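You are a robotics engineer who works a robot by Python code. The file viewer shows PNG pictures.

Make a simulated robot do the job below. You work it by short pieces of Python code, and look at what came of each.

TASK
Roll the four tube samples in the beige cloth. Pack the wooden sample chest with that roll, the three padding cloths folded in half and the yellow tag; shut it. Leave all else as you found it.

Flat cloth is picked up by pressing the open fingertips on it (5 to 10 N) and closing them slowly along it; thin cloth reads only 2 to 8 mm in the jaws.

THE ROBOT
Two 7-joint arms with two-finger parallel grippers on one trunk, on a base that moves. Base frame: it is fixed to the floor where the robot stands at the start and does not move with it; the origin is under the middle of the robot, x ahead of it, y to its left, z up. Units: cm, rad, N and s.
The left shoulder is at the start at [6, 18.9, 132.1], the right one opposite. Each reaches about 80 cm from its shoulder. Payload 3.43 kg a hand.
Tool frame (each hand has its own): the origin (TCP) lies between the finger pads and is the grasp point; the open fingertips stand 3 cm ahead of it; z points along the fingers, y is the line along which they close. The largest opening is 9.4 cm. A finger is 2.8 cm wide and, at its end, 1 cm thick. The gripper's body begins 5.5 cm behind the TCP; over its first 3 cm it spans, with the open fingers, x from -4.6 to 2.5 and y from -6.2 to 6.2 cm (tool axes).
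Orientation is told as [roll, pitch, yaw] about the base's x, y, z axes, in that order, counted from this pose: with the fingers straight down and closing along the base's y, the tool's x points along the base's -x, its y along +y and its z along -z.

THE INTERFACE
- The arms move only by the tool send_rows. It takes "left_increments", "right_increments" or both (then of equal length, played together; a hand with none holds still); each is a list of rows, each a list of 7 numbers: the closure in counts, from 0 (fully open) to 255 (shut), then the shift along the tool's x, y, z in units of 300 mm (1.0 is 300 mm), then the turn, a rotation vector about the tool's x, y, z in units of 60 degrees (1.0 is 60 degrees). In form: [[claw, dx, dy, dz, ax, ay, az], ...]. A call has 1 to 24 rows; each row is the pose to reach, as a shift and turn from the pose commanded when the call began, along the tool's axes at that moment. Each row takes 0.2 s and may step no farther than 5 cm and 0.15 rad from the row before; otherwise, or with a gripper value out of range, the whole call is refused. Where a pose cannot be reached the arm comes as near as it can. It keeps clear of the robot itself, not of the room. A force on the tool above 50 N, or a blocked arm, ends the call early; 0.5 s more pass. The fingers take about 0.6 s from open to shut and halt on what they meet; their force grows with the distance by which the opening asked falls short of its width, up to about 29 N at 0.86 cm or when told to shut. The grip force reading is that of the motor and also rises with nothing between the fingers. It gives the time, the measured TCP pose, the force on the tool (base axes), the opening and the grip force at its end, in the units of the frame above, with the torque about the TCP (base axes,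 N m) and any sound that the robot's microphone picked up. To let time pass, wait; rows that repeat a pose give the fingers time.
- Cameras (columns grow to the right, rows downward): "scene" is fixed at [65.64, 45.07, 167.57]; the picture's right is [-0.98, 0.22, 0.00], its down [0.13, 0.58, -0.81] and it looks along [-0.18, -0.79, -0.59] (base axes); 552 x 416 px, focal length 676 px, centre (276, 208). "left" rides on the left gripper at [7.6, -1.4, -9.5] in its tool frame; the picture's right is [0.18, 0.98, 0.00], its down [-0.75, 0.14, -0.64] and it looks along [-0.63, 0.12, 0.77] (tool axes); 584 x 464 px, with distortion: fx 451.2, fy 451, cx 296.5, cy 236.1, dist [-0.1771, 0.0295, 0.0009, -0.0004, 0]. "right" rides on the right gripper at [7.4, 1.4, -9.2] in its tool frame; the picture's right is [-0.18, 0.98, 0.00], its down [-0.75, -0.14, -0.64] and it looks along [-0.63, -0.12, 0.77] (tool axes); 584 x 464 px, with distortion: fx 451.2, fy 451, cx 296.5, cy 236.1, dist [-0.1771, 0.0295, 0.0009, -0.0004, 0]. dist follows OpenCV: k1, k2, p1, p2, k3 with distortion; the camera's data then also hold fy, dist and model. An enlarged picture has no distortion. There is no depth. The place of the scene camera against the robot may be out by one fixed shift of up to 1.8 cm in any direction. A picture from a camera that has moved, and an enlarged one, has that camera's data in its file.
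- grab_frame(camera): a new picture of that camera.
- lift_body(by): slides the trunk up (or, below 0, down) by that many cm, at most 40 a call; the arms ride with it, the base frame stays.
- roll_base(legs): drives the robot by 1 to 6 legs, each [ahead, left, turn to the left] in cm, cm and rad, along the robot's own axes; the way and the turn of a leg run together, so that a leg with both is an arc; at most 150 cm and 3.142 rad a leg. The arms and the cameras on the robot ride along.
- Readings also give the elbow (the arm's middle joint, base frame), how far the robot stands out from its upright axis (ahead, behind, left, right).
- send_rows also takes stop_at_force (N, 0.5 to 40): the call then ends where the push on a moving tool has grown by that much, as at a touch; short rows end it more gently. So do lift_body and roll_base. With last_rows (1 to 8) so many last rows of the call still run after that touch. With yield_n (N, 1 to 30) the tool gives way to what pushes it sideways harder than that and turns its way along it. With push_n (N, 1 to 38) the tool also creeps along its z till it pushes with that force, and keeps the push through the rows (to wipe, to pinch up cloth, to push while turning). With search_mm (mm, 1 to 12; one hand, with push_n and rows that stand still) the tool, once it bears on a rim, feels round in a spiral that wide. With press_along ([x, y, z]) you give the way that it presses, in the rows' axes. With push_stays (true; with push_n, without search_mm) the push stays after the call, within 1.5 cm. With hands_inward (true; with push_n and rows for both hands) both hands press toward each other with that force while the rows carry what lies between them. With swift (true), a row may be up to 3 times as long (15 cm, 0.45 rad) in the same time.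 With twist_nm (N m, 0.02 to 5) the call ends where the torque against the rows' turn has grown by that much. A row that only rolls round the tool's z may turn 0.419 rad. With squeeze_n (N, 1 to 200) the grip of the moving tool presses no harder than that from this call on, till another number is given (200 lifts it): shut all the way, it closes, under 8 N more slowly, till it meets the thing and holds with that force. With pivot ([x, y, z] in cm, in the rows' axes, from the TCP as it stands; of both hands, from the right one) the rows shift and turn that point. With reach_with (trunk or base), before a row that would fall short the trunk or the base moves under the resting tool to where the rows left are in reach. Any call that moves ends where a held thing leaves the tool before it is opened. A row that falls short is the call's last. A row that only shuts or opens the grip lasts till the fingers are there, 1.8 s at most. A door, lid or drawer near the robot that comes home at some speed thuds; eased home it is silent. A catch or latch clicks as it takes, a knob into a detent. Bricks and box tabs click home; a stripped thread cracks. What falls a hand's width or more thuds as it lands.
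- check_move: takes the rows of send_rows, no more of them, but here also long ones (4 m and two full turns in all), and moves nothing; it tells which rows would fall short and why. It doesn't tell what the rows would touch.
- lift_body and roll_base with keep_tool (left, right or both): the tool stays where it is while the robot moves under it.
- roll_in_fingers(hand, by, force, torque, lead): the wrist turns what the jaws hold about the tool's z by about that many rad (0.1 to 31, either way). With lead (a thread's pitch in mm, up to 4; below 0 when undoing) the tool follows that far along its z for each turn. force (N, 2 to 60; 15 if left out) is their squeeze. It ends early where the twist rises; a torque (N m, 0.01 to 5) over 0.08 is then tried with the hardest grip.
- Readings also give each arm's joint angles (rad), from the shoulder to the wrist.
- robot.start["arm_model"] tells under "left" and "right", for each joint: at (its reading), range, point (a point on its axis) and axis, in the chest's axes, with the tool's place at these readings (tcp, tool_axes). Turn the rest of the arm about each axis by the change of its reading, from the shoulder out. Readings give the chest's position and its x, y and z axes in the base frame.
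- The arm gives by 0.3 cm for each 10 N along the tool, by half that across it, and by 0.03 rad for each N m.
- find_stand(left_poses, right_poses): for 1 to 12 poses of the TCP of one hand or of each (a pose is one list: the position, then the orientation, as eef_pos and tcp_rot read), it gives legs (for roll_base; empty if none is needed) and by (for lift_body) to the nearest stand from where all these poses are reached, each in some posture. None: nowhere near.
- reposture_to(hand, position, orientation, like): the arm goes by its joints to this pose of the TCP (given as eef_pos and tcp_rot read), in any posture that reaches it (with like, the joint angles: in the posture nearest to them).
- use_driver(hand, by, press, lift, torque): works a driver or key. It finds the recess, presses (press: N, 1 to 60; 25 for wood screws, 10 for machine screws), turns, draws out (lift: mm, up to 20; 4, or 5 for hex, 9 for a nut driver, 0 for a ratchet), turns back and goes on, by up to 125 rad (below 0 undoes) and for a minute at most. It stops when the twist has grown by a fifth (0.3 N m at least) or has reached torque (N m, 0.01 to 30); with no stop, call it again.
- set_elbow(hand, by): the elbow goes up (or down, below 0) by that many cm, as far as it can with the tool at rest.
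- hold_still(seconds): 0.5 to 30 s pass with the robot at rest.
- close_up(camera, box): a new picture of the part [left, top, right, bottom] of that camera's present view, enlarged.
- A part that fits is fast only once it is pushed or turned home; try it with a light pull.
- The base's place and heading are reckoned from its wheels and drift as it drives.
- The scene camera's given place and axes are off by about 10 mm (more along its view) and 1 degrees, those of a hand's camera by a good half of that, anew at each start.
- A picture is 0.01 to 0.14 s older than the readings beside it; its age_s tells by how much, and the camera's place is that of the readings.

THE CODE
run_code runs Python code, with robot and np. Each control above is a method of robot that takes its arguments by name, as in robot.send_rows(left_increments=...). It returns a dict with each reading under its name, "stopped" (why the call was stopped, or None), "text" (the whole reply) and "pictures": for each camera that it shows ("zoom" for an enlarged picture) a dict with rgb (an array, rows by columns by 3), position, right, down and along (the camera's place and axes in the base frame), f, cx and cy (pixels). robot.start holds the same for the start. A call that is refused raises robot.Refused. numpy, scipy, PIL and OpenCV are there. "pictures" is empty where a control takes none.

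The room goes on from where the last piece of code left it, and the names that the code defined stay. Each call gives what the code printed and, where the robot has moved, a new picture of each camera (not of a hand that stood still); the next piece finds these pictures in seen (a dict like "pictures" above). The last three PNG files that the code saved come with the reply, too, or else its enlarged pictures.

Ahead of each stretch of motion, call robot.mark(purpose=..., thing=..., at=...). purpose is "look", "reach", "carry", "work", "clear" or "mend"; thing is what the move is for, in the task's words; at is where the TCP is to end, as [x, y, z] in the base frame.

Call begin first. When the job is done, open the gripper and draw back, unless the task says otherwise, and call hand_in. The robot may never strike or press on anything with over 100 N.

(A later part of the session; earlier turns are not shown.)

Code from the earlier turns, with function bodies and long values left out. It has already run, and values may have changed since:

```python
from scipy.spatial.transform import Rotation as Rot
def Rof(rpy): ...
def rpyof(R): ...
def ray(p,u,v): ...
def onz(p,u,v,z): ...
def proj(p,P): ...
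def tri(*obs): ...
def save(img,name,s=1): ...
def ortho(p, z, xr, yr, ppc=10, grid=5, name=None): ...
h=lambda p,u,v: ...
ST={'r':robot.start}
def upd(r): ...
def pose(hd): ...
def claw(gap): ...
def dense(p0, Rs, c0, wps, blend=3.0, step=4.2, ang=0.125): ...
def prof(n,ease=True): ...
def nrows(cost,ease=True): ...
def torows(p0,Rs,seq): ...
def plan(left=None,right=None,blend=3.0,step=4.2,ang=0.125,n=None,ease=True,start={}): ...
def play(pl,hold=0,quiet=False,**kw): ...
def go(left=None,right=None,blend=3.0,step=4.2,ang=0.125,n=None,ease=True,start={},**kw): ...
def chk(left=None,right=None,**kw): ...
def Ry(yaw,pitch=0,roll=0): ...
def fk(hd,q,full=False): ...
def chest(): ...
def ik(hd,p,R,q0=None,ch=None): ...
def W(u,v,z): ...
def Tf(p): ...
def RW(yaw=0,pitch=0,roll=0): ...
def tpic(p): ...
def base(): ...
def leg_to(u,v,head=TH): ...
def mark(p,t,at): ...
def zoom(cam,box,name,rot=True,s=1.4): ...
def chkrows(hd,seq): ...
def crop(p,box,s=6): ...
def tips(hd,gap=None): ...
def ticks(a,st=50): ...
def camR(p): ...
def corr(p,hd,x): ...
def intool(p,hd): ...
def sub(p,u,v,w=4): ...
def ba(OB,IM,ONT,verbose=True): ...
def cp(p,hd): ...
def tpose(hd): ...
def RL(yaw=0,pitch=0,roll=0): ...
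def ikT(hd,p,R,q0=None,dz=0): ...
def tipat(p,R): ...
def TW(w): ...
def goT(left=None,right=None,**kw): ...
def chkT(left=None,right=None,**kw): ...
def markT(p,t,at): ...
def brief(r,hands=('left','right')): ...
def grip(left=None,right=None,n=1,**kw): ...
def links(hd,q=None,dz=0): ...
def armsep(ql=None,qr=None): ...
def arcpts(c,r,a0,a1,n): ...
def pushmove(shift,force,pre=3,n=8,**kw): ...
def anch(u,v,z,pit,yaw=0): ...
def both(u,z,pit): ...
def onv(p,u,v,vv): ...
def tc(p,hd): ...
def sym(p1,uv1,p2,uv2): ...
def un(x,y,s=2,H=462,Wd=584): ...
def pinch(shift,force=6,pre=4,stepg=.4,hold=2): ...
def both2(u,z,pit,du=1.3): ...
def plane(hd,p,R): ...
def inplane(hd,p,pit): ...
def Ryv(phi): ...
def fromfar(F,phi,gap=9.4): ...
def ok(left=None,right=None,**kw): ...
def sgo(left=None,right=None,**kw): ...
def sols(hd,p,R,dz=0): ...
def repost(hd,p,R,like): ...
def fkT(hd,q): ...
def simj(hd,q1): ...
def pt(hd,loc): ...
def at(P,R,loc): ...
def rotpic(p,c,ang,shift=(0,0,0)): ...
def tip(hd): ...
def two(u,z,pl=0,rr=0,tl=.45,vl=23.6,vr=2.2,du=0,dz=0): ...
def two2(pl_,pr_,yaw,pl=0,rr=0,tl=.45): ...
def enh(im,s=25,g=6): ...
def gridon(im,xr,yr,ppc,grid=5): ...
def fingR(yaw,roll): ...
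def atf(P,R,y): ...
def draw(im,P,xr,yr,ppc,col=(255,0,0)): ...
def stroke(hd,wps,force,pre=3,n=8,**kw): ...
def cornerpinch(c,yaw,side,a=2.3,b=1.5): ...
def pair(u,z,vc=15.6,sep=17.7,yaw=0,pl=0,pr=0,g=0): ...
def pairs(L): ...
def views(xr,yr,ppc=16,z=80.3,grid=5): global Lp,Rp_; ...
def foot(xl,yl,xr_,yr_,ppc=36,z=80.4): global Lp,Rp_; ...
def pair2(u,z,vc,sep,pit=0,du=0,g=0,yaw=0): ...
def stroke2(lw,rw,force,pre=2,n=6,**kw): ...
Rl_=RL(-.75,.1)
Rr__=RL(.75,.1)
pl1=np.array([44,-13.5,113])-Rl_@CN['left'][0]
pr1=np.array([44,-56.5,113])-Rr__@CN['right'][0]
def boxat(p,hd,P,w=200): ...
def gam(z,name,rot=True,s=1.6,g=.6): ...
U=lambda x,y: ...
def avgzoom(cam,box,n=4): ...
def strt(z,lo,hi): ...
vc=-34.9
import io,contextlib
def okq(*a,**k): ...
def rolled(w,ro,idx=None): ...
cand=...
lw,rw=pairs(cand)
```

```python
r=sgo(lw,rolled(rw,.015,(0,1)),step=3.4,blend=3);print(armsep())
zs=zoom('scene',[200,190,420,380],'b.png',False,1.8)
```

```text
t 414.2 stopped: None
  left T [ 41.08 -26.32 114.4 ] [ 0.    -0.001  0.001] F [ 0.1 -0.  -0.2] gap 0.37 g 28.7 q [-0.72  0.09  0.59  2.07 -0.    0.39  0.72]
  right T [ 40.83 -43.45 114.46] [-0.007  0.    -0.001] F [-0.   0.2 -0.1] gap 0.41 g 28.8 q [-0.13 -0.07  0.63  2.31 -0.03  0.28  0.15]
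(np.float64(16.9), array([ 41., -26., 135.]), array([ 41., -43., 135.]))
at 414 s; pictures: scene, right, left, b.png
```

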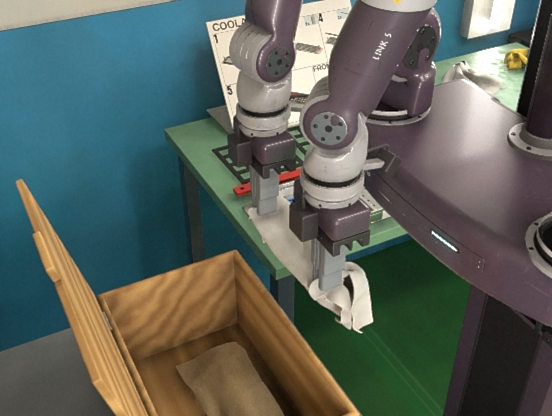

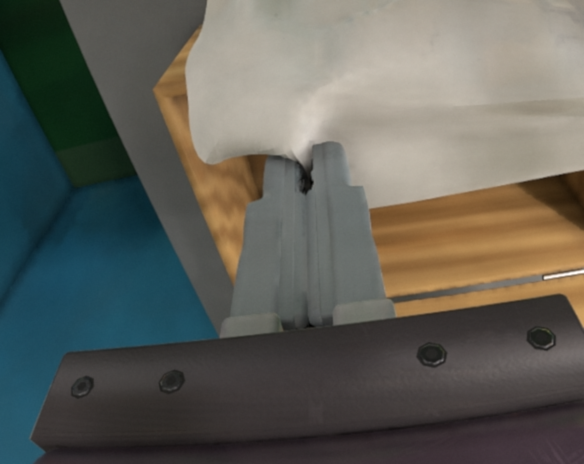

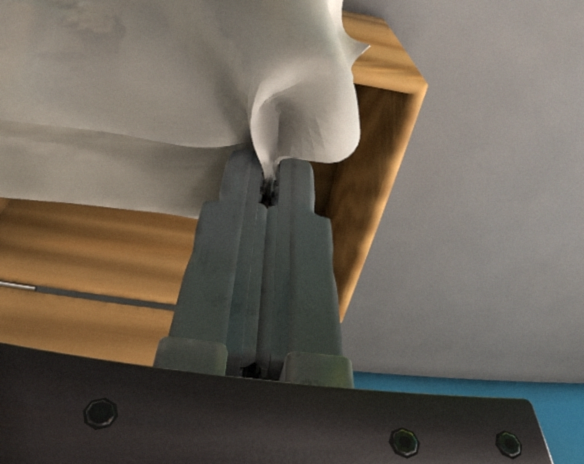

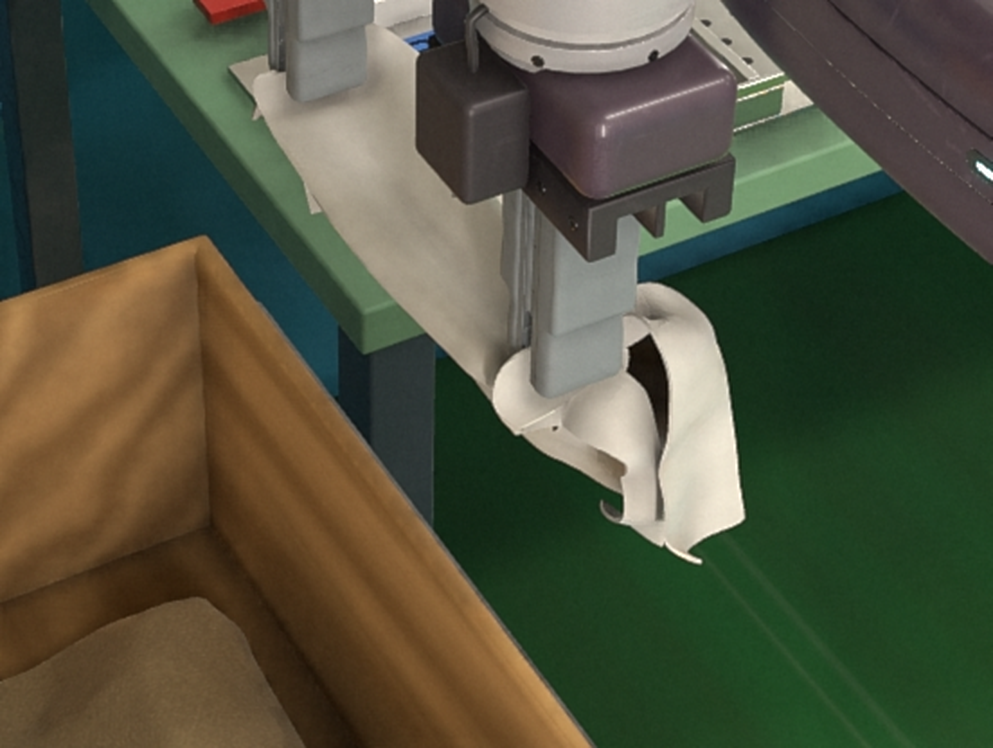

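```python
cand=[pair2(38.3,109,vc,17.2,.15,.5),pair2(38.3,101.5,vc,17.2,.15,.5),pair2(42.5,99.6,vc,17.2,.05,.5),pair2(47.5,96,vc,17.2,0,.5),pair2(51,90.5,vc,17.2,0,.5),pair2(54.5,88,vc,17.2,0,.5),pair2(58,85.5,vc,17.2,-.15,.5),pair2(59.7,82.6,vc,17.2,-.18,.5)]
lw,rw=pairs(cand)
res=[(a_,b_,okq(rolled(lw,a_,range(7)),rolled(rw,b_,range(7)),step=2.6,blend=1.5)) for a_ in (0,-.015,.015) for b_ in (0,.015,-.015)];print(res)
if not res[0][2]: chkT(lw,rw,step=2.6,blend=1.5)
print([l for l in ST['r']['text'].split('\n') if 'stands' in l])
```

```text
[(0, 0, False), (0, 0.015, False), (0, -0.015, False), (-0.015, 0, False), (-0.015, 0.015, False), (-0.015, -0.015, False), (0.015, 0, False), (0.015, 0.015, False), (0.015, -0.015, False)]
17 left hand would fall short: row 3, 4 (row 3: the arm would meet the robot's body; short by 0.6 cm and 0.0 rad; another posture of the arm reaches the last pose; with reach_with the robot looks for a place from which the rows are in reach)
right hand would fall short: row 4, 5 (row 4: the arm would meet the robot's body; short by 2.6 cm and 0.0 rad; another posture of the arm reaches the last pose; with reach_with the robot looks for a place from which the rows are in reach)
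['stands out: [32.0, 26.0, 28.0, 26.0]']
at 415 s; pictures: scene
```

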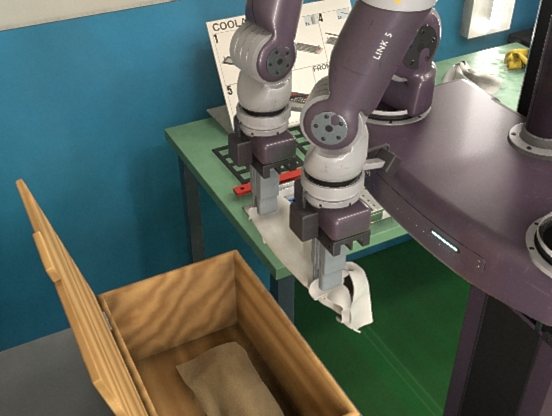

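```python
markT('mend','folded white padding cloth',[37,-26.3,114.4])
r=upd(robot.roll_base(legs=[[-4.0,0,0]]));brief(r)
cand=[pair2(38.3,102,vc,17.2,.05,.5),pair2(42.5,99.6,vc,17.2,.0,.5),pair2(47.5,96,vc,17.2,0,.5),pair2(51,90.5,vc,17.2,0,.5),pair2(54.5,88,vc,17.2,0,.5),pair2(58,85.5,vc,17.2,-.15,.5),pair2(59.7,82.6,vc,17.2,-.18,.5)]
lw,rw=pairs(cand)
def search(lw,rw,idx=None,**kw):
    for a_,b_ in ((0,0),(0,.015),(0,-.015),(-.015,0),(.015,0),(-.015,.015),(.015,-.015),(.015,.015),(-.015,-.015),(0,.03),(0,-.03),(.03,0),(-.03,0)):
        l_=None if lw is None else rolled(lw,a_,idx);r_=None if rw is None else rolled(rw,b_,idx)
        if okq(l_,r_,**kw): print('rolls',a_,b_);return l_,r_
    ok(lw,rw,**kw);raise RuntimeError('no path')
l_,r_=search(lw,rw,range(6),step=2.6,blend=1.5)
markT('carry','folded white padding cloth into the chest',lw[-1][0])
r=sgo(l_,r_,step=2.6,blend=1.5);print(armsep())
zs=zoom('scene',[100,250,320,416],'b.png',False,1.6)
```

```text
t 416.8 stopped: None
  left T [ 36.87 -26.31 114.49] [-0.    -0.005 -0.001] F [-0.2 -0.   0.2] gap 0.37 g 29.5 q [-0.71  0.09  0.59  2.07 -0.    0.39  0.72]
  right T [ 36.53 -43.49 114.62] [-0.007 -0.002 -0.003] F [-0.4  0.1 -0.1] gap 0.41 g 29.0 q [-0.13 -0.07  0.63  2.31 -0.03  0.28  0.15]
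rolls 0 0
t 420.9 stopped: None
  left T [ 59.74 -26.36  85.41] [ 0.003 -0.176 -0.001] F [-0.3  0.3  0.5] gap 0.37 g 28.6 q [-0.43  1.32  0.48  0.95 -0.32  0.24  0.74]
  right T [ 59.17 -43.56  85.42] [ 0.002 -0.176  0.004] F [-0.7 -0.1  0.3] gap 0.41 g 28.7 q [-0.06  1.19  0.62  1.09 -0.13  0.07  0.18]
(np.float64(17.2), array([ 56., -26., 106.]), array([ 56., -44., 106.]))
at 421 s; pictures: scene, right, left, b.png
```

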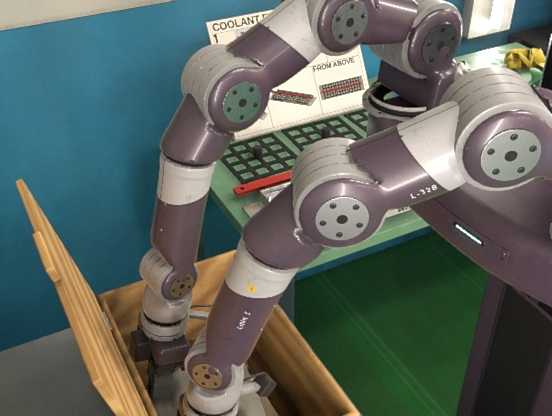

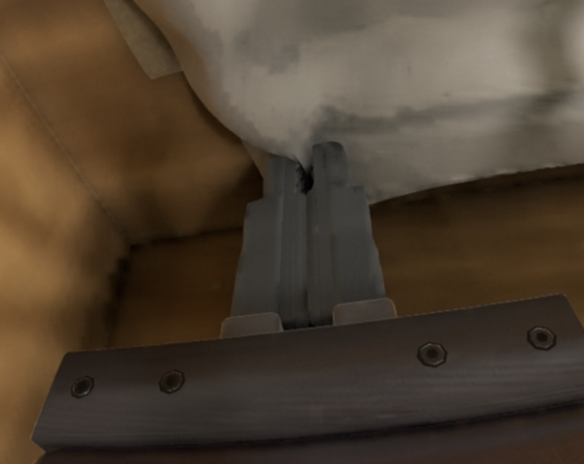

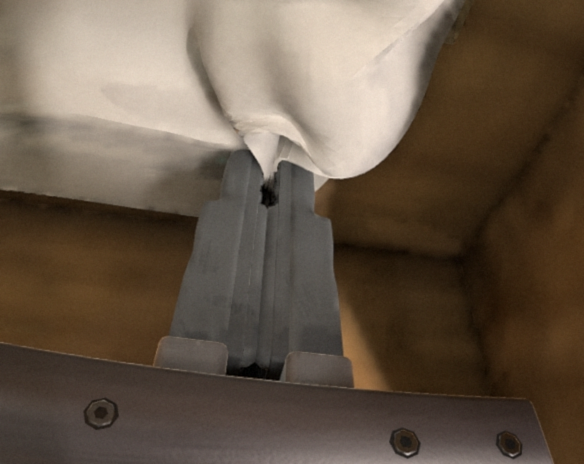

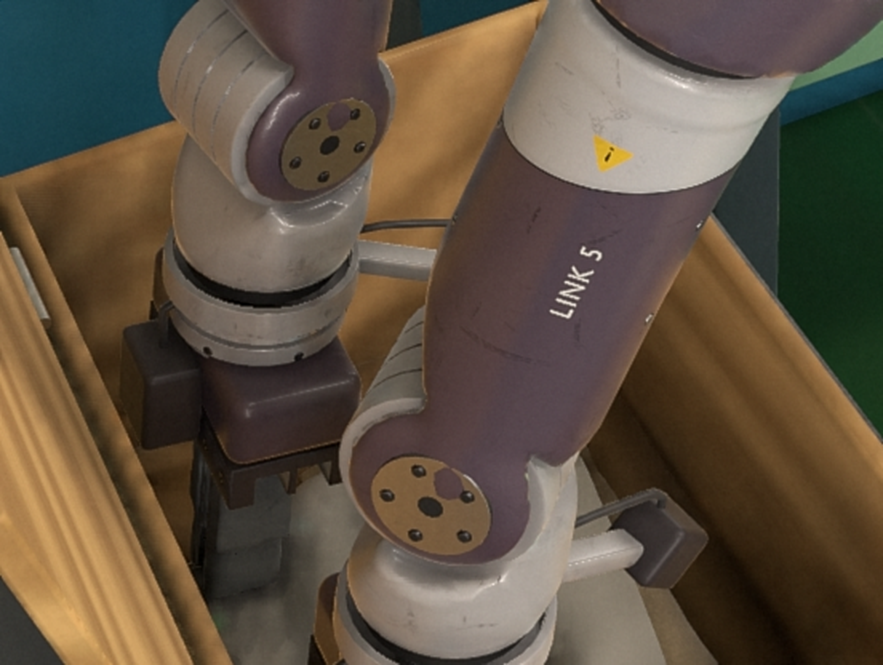

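```python
markT('clear','white padding cloth',[59.3,-24.4,84.7])
lw,rw=pairs([pair2(59.7,82.0,vc,17.4,-.18,.5,g=.9)]);r=sgo(lw,rw,n=3)
lw,rw=pairs([pair2(59.7,81.8,vc,21.0,-.18,.5,g=4.6)]);r=stroke2(lw,rw,3.5,pre=4,n=7)
```

```text
t 422.1 stopped: None
  left T [ 59.42 -26.13  84.96] [-0.    -0.181  0.001] F [0.3 0.2 1.2] gap 0.95 g 0.4 q [-0.43  1.32  0.5   0.95 -0.35  0.22  0.77]
  right T [ 58.95 -43.56  84.89] [ 0.    -0.181 -0.003] F [-0.3 -0.   0.4] gap 0.85 g 0.5 q [-0.06  1.19  0.66  1.05 -0.19  0.06  0.25]
t 425.1 stopped: None
  left T [ 59.34 -24.4   84.48] [-0.012 -0.183  0.004] F [ 0.4 -0.9  4. ] gap 4.73 g 1.4 q [-0.39  1.32  0.5   0.97 -0.34  0.18  0.72]
  right T [ 58.83 -45.27  84.1 ] [ 0.    -0.187 -0.005] F [0.1 1.8 3.5] gap 4.62 g 0.2 q [-0.02  1.24  0.59  1.09 -0.09  0.03  0.1 ]
at 425 s; pictures: scene, right, left
```

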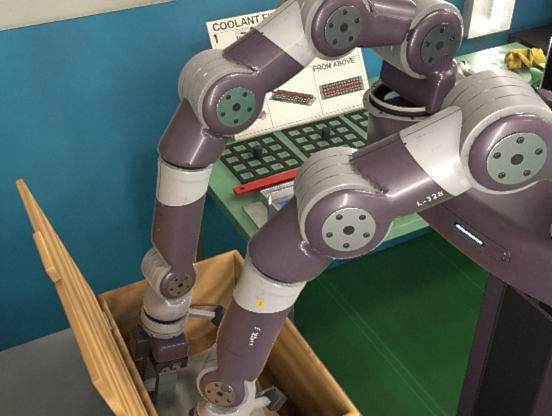

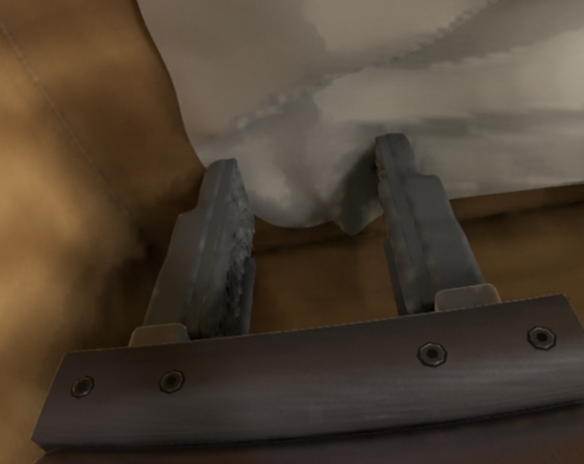

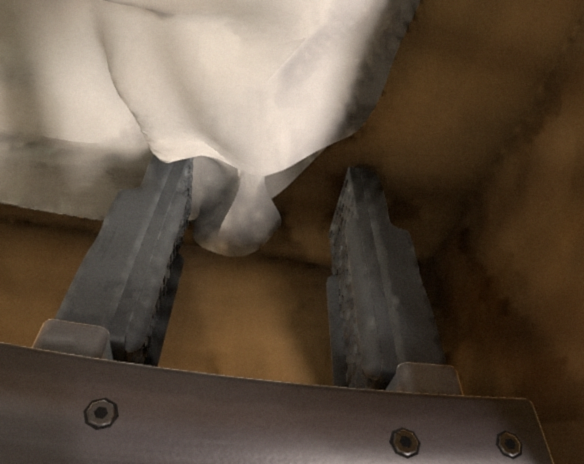

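```python
lw,rw=pairs([pair2(59.7,87,vc,21,-.16,.5,g=4.6),pair2(55.5,99,vc,21,0,.5,g=4.6)])
lw.append((pl1+[0,-1,.3],Rl_,5));rw.append((pr1+[0,1,.3],Rr__,5))
markT('clear','white padding cloth',lw[-1][0])
l_,r_=search(lw,rw,(0,1),blend=2.5)
r=sgo(l_,r_,blend=2.5)
Lp=robot.grab_frame(camera='left')['pictures']['left'];Rp_=robot.grab_frame(camera='right')['pictures']['right']
zA=avgzoom('left',boxat(Lp,'left',[52,-26,84],300),2);zB=avgzoom('right',boxat(Rp_,'right',[52,-45,84],280),2);gam(zA,'b.png',g=.8);gam(zB,'c.png',g=.9)
zs=zoom('scene',[110,290,280,416],'a.png',False,1.6)
```

```text
rolls 0 0
t 427.9 stopped: None
  left T [ 49.95 -17.96 103.13] [ 0.005  0.11  -0.754] F [0.1 0.3 0.4] gap 5.0 g 0.0 q [-0.31  0.62  0.56  1.65 -0.13  0.41 -0.32]
  right T [ 49.93 -52.11 103.36] [0.007 0.104 0.755] F [-0.3 -0.3  0.2] gap 4.9 g 0.1 q [ 0.13  0.56  0.61  1.67 -0.22  0.37 -0.69]
at 428 s; pictures: scene, right, left, b.png, c.png, a.png
```

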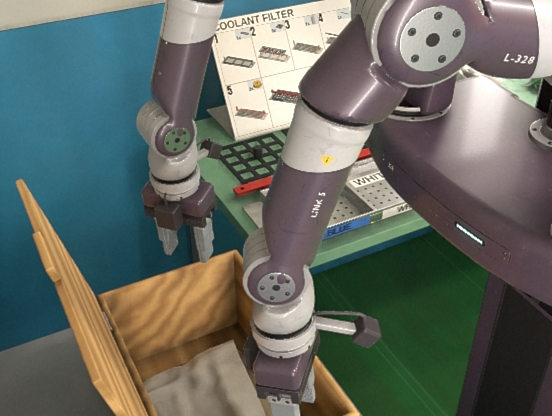

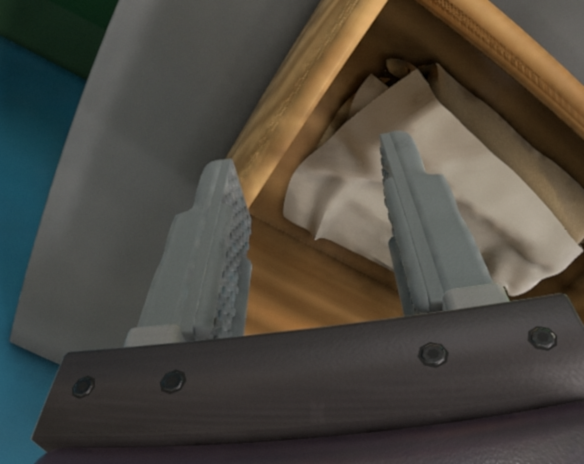

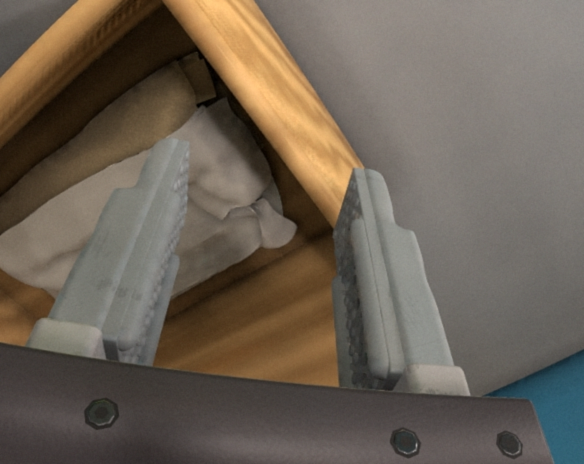

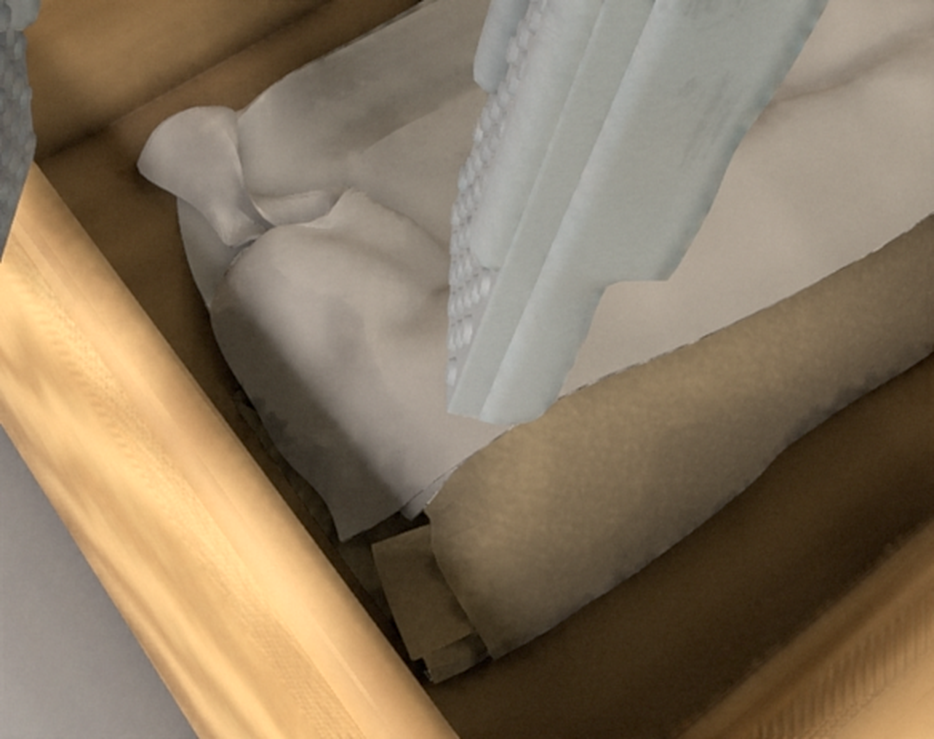

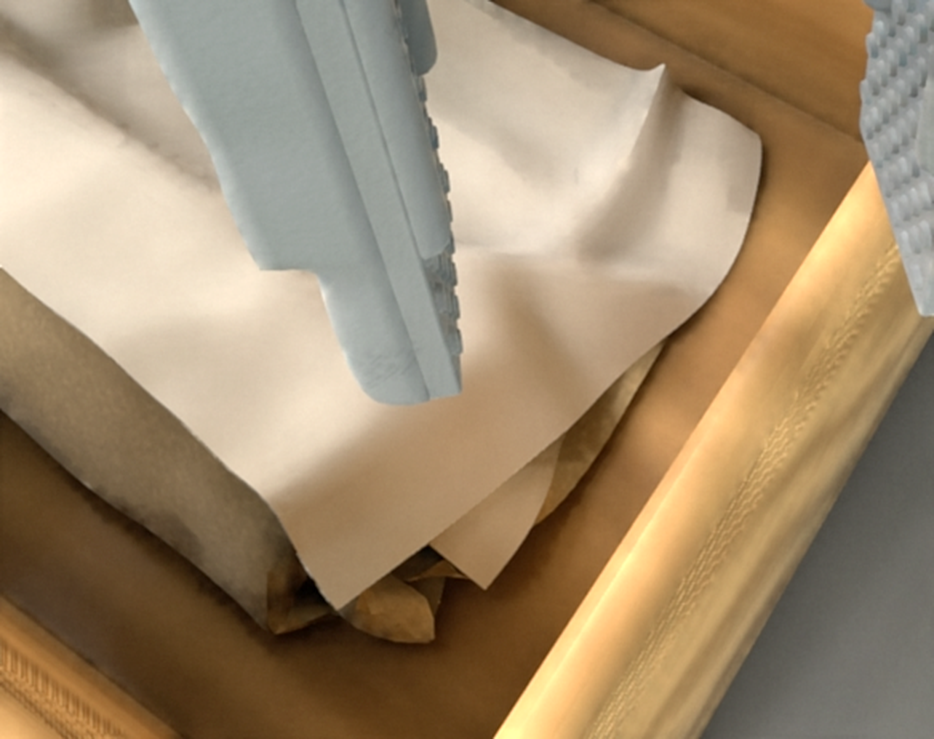

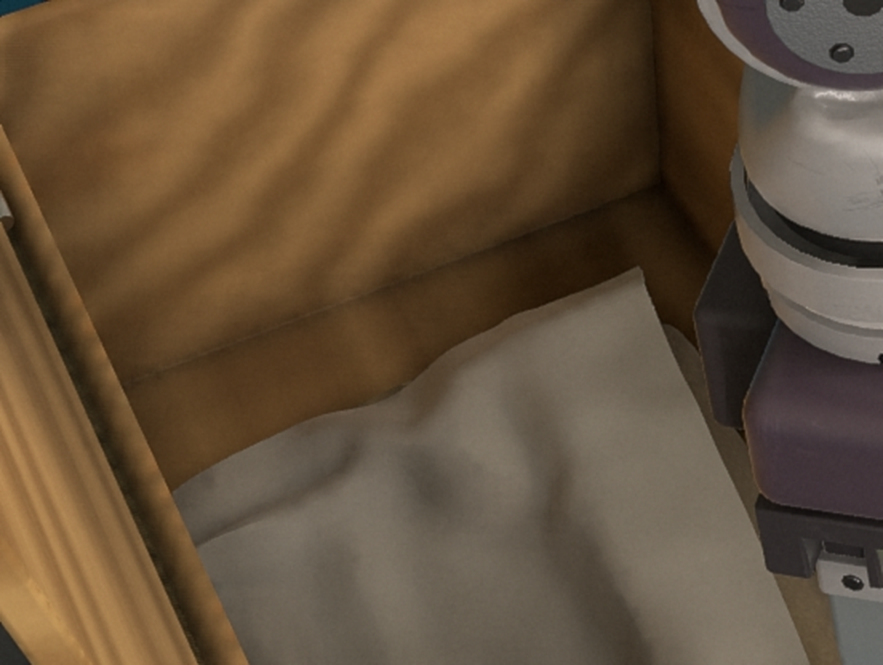

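```python
markT('reach','purple padding cloth',[57,39,103])
r=upd(robot.roll_base(legs=[leg_to(10.5,-8),]+[[6.0,36.0,0]]));brief(r);print(Tf([*base()[:2],0]),base())
print(chest()[0])
```

```text
t 431.8 stopped: None
  left T [ 55.97  36.56 103.12] [ 0.005  0.11  -0.745] F [-0.2  0.3  0.2] gap 5.0 g 0.0 q [-0.31  0.62  0.56  1.65 -0.13  0.42 -0.31]
  right T [ 56.21   2.45 103.36] [0.005 0.108 0.76 ] F [-0.3 -0.4  0.2] gap 4.9 g 0.1 q [ 0.13  0.56  0.61  1.67 -0.22  0.38 -0.68]
[15.983 27.169  0.   ] [ 8.37  30.39   0.262]
[  8.82  30.69 132.3 ]
at 432 s; pictures: scene, right, left
```

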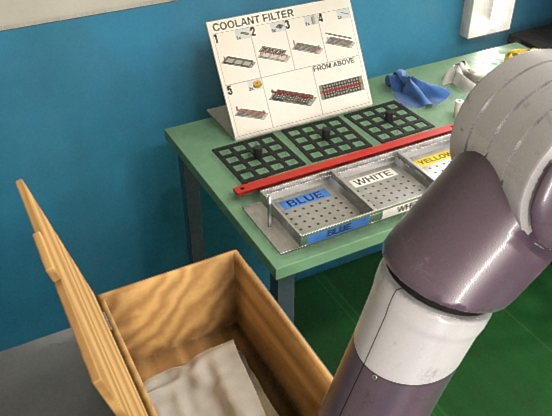

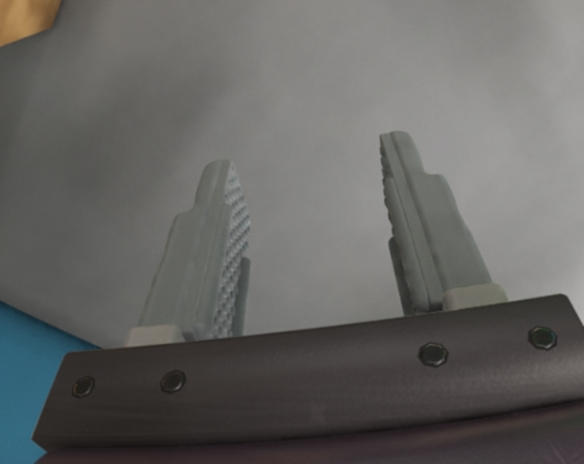

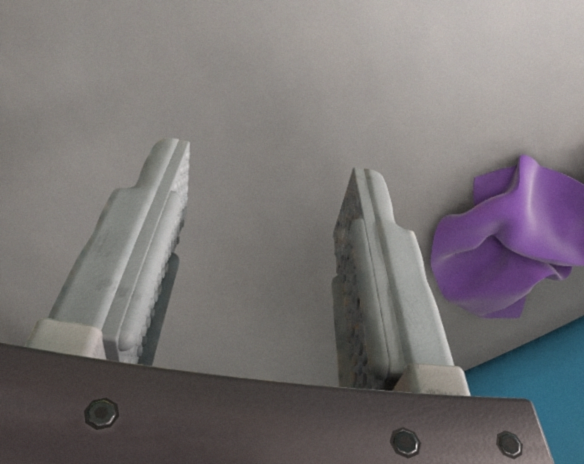

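```python
lw=[([71,48,101],RL(0,-.1),4.6)];rw=[([67,0,106],RL(-1.05,-.25),3)]
markT('look','padding cloths',lw[0][0])
l_,r_=search(lw,rw);r=sgo(l_,r_)
Lp=robot.grab_frame(camera='left')['pictures']['left'];Rp_=robot.grab_frame(camera='right')['pictures']['right']
save(ortho(cp(Rp_,'right'),80,(55,100),(-70,10),9,10),'a.png')
zP1=avgzoom('left',boxat(Lp,'left',[82,50,81],420),2);gam(zP1,'b.png',g=.8,s=1.8)
```

```text
rolls 0 0
t 435.7 stopped: None
  left T [ 71.    47.91 101.04] [ 0.002 -0.101  0.004] F [-0.4  0.2  0.5] gap 4.73 g 0.1 q [ 0.04  0.92  0.41  1.24  0.    0.47 -0.04]
  right T [ 66.95  -0.05 106.04] [ 0.    -0.246 -1.054] F [-0.1 -0.8  0.2] gap 3.09 g 0.1 q [ 0.1   0.56  0.72  1.29 -0.46  0.47  1.36]
at 436 s; pictures: scene, right, left, a.png, b.png
```

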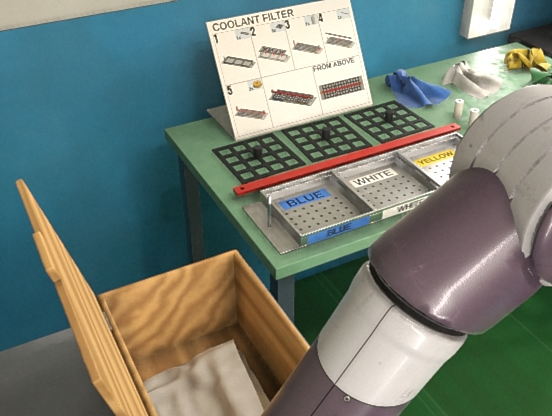

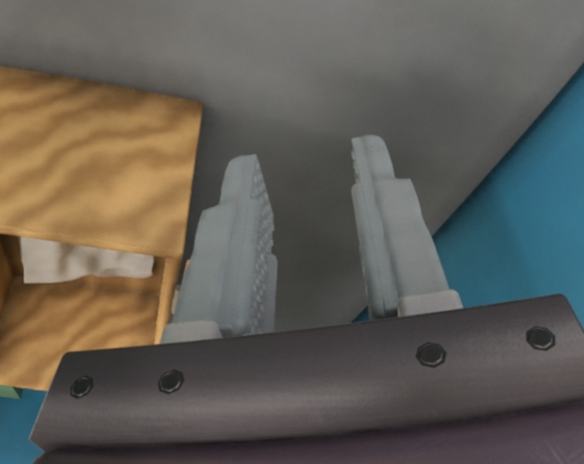

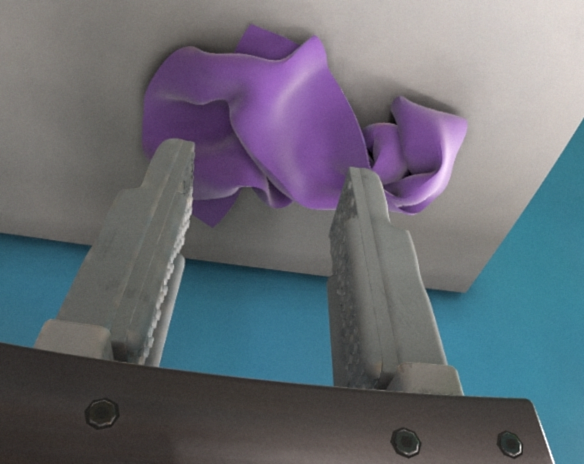

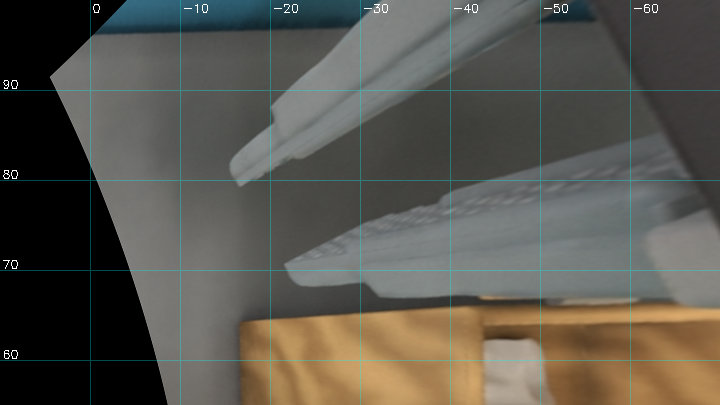

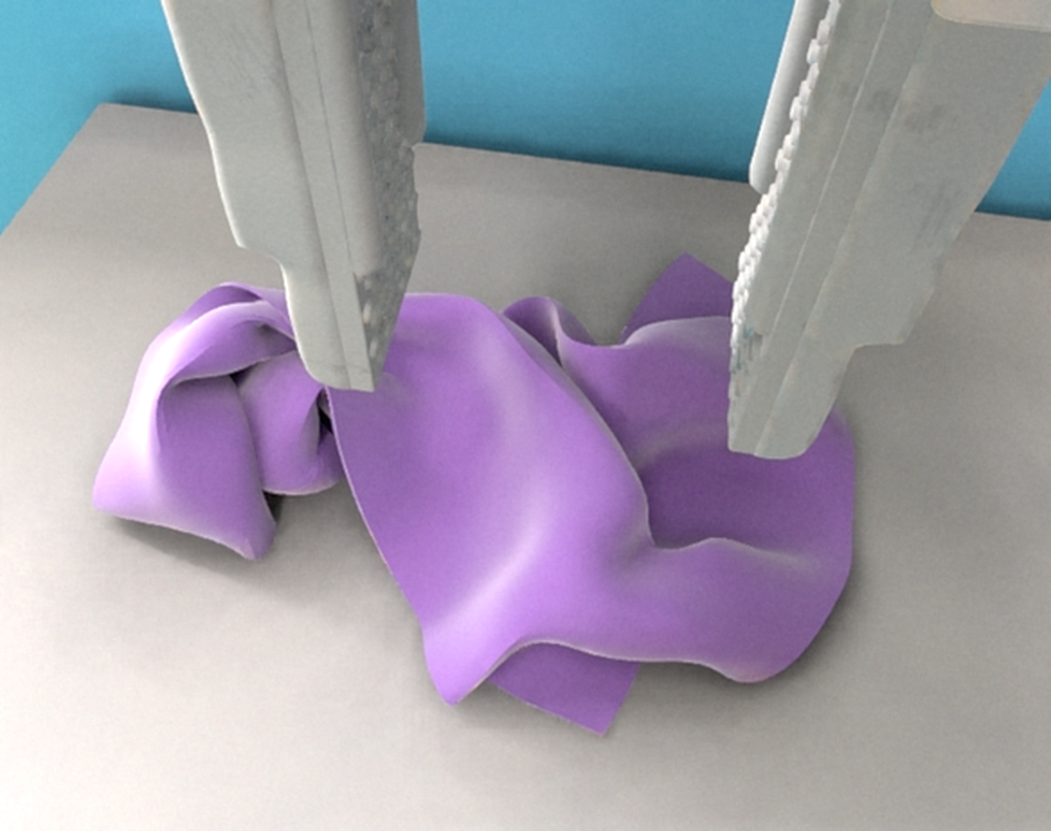

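```python
cP1=cp(zP1,'left');U=lambda x,y:un(x,y,1.8)
print(onz(cP1,*U(605,735),80.2).round(1),onz(cP1,*U(455,702),81).round(1))
zP2=avgzoom('left',[215,0,375,127],3);gam(zP2,'a.png',g=.8,s=1.8)
save(ortho(cp(Lp,'left'),81,(68,96),(32,68),28,2),'b.png')
```

```text
[72.6 45.9 80.2] [72.4 50.1 81. ]
at 436 s; pictures: a.png, b.png
```

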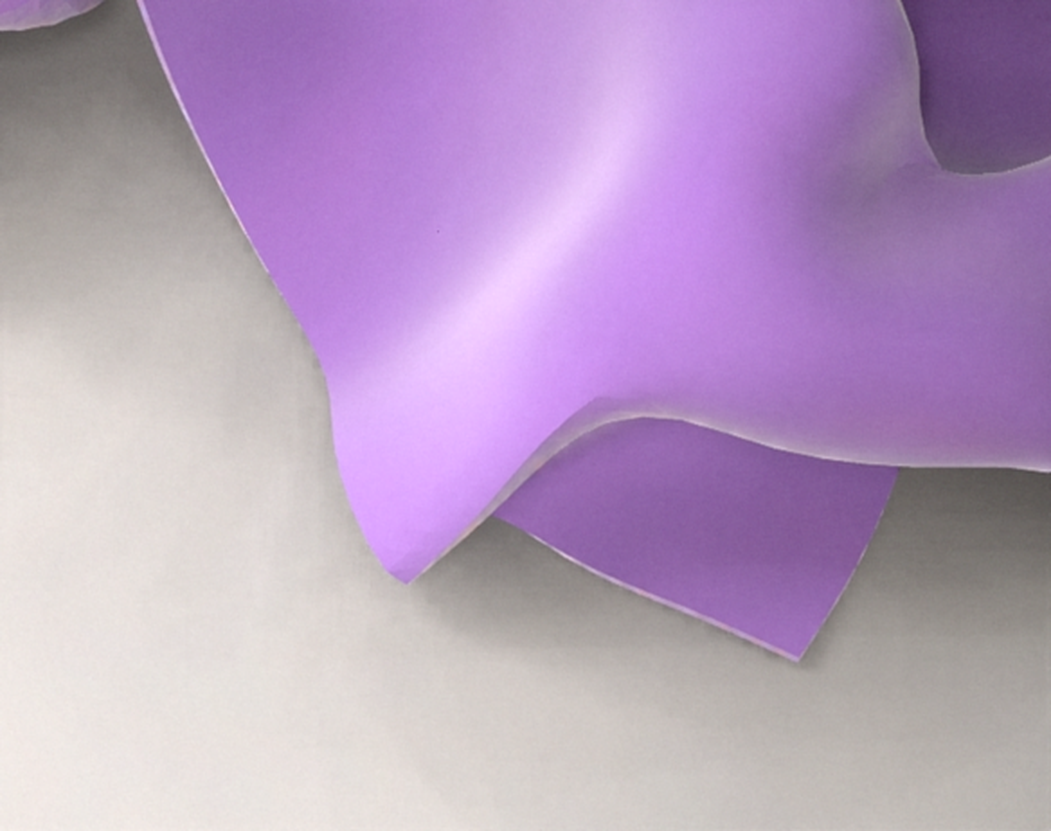

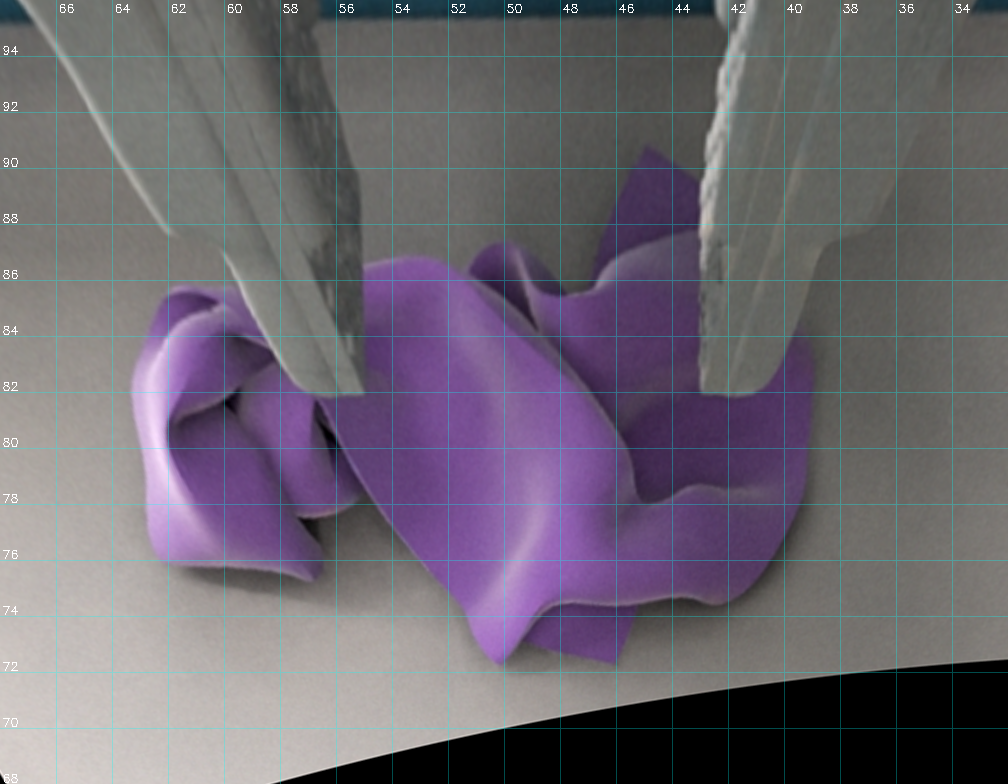

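```python
Lp0=Lp
Ra_=RL(-.3,-.3)
pv=np.array([51,15.6,105.]);Rv=RL(1.25,-.9)
print([q.round(2) for q in sols('right',pv,Rv)])
markT('reach','purple padding cloth',tipat([73.3,49.8,82],Ra_))
lw=[(tipat([71.8,50.2,86.5],Ra_),Ra_,3.4)]
rw=[([58,5,103],RL(0,-.3),4),(pv,Rv,4)]
print(okq(lw,None),okq(None,rw));chkT(None,rw)
print(ikT('right',rw[0][0],rw[0][1],ST['r']['right_joint angles'])[0].round(2))
```

```text
[array([ 0.33,  0.14,  1.45,  1.42,  1.46,  0.91, -2.98]), array([ 0.33,  0.78,  0.5 ,  2.08, -1.41, -0.92, -0.28]), array([0.33, 0.71, 0.61, 2.01, 1.71, 0.91, 2.9 ])]
True True
21 every row is in reach
[ 0.12  0.18  1.19  1.5  -0.94 -0.04  0.83]
at 436 s; pictures: scene
```

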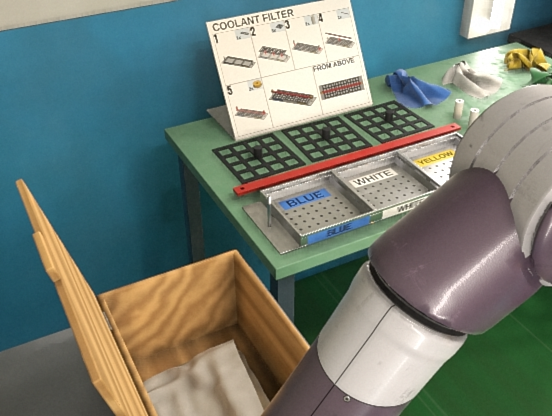

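```python
r=sgo(lw,rw)
Lp=robot.grab_frame(camera='left')['pictures']['left']
zP3=avgzoom('left',[130,20,480,298],2);gam(zP3,'a.png',g=.8,s=1.8)
```

```text
t 440.8 stopped: None
  left T [70.92 50.52 89.36] [-0.    -0.3   -0.299] F [-0.2 -0.   0.6] gap 3.5 g 0.1 q [ 0.14  1.09  0.75  0.85  0.64  0.21 -1.06]
  right T [ 51.01  15.44 104.87] [-0.005 -0.899  1.255] F [-0.3  2.6  1.1] gap 4.01 g 0.1 q [ 0.34  0.14  1.47  1.41 -1.69 -0.91  0.16]
at 441 s; pictures: scene, right, left, a.png
```

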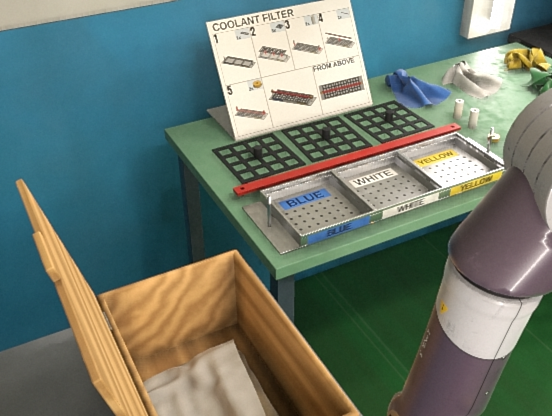

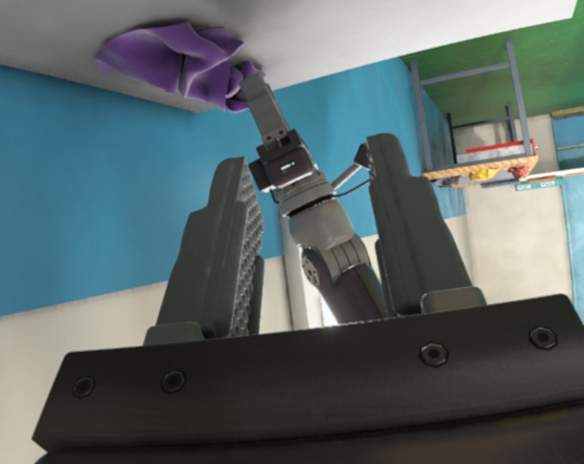

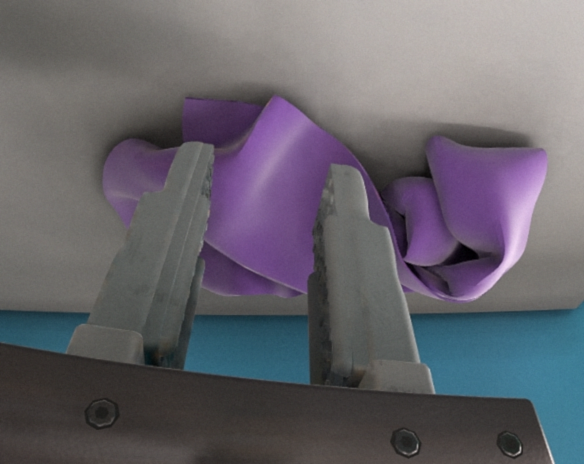

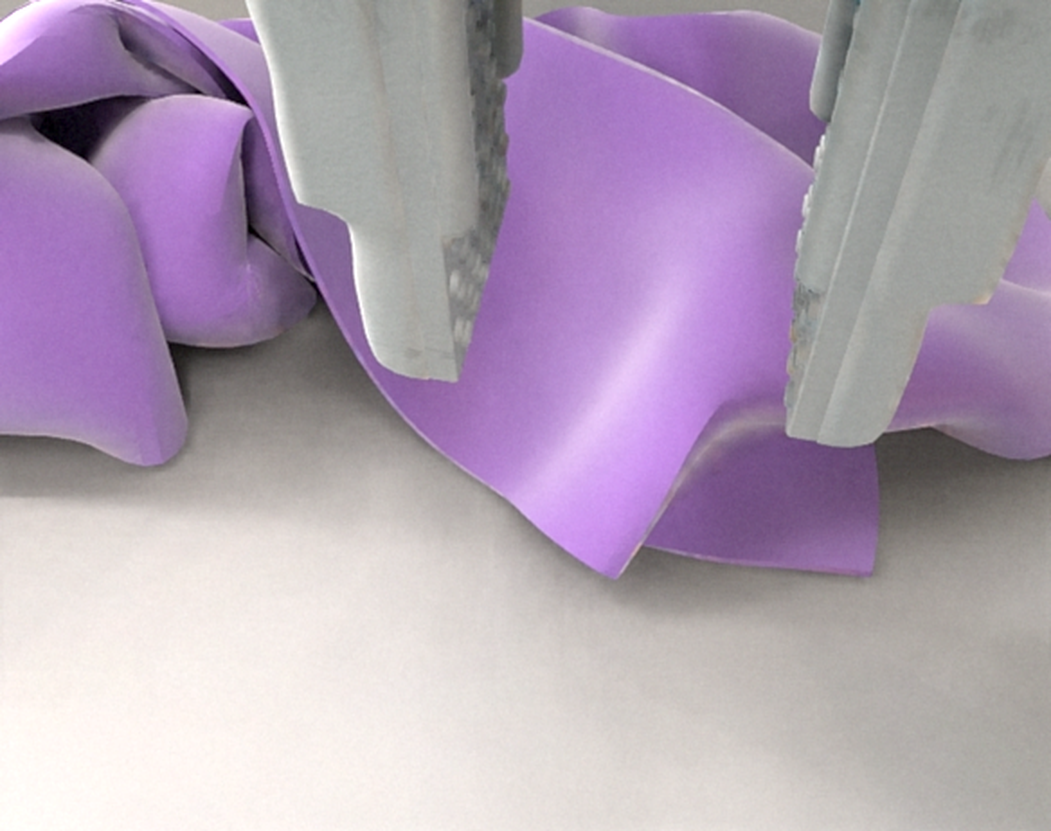

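```python
zT=avgzoom('right',[410,110,570,237],3);gam(zT,'a.png',g=.9,s=2)
zT2=avgzoom('right',[390,0,584,260],2);gam(zT2,'b.png',g=.9,s=2)
c_=cp(zT,'right');print(c_['position'],c_['along'])
cT=cp(seen['right'],'right')
for xy in ((425,177),(535,160),(411,62),(510,40)): print(onz(cT,*xy,80 if xy[1]>100 else 0).round(0))
```

```text
[ 45.657   2.988 104.627] [0.425 0.905 0.024]
[101. 386.  80.]
[ 12. 389.  80.]
[ 89. 329.   0.]
[ 19. 330.   0.]
at 441 s; pictures: a.png, b.png
```

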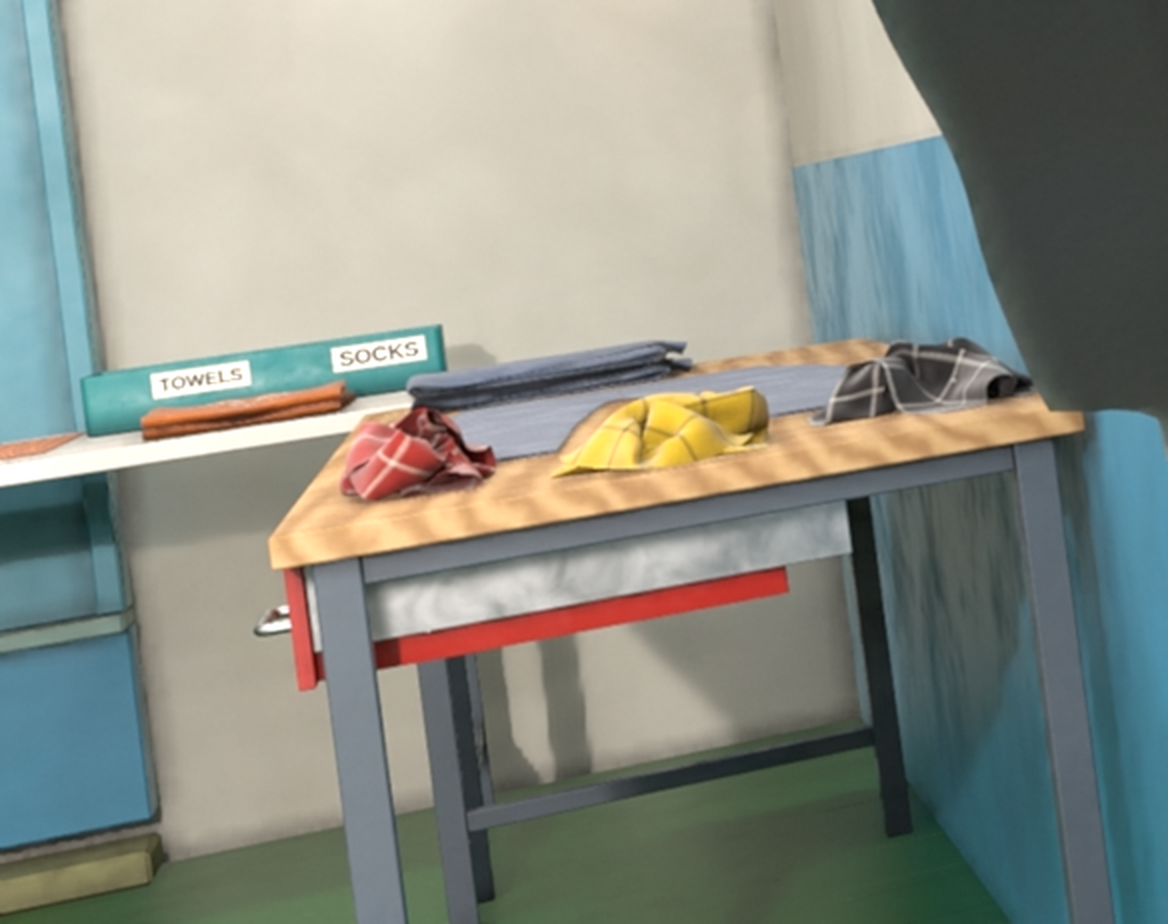

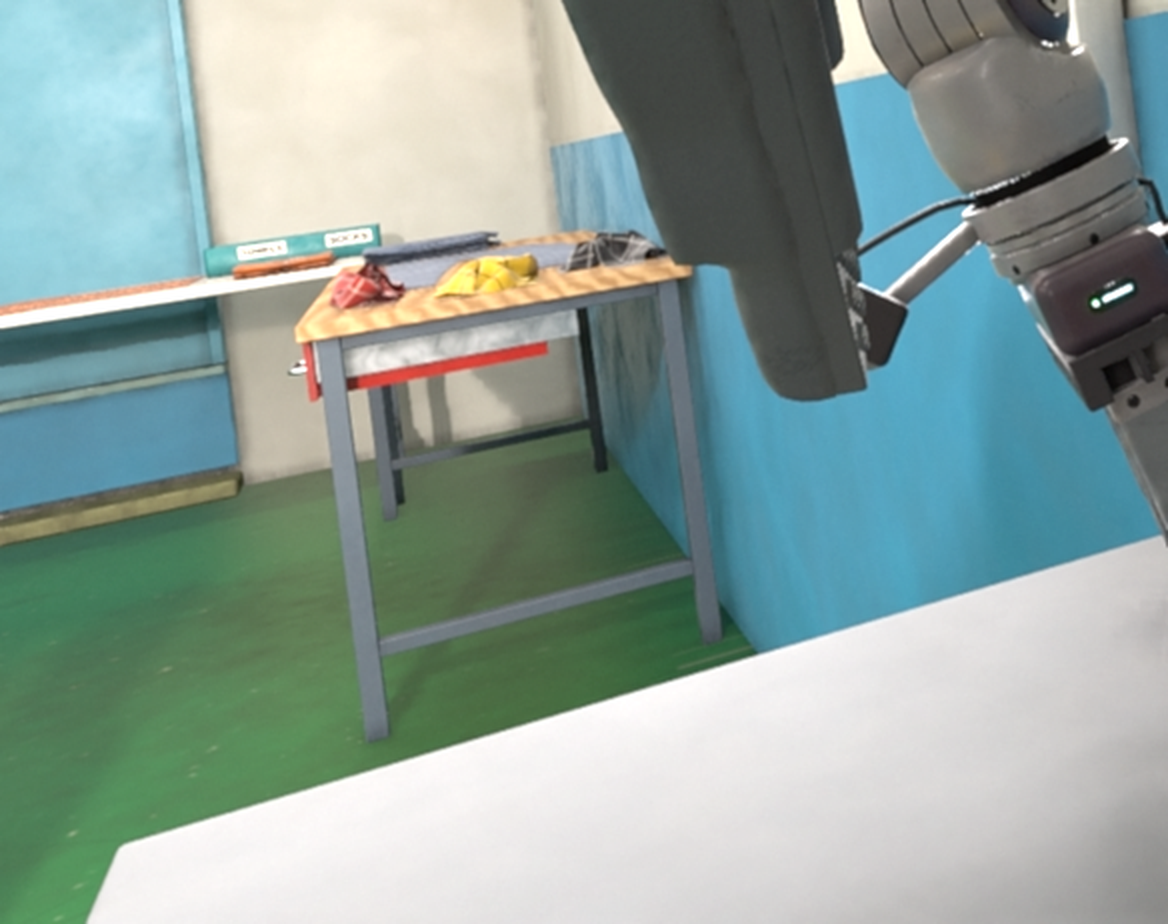

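```python
cP3=cp(zP3,'left');cP2=cp(zP2,'left')
print(tri((cP2,*U(408,582)),(cP3,*U(618,578))),tri((cP2,*U(800,660)),(cP3,*U(872,575))))
print(tri((cP2,*U(600,398)),(cP3,*U(722,402))))
zT=avgzoom('right',[170,10,290,105],3);gam(zT,'a.png',g=.8,s=1.8)
zT3=avgzoom('left',[225,70,335,157],3);gam(zT3,'b.png',g=.8,s=1.8)
```

```text
(array([72.251, 50.099, 81.096]), [0.0, 0.0]) (array([72.544, 46.041, 80.389]), [0.02, 0.02])
(array([73.702, 48.44 , 83.006]), [0.04, 0.04])
at 441 s; pictures: a.png, b.png
```

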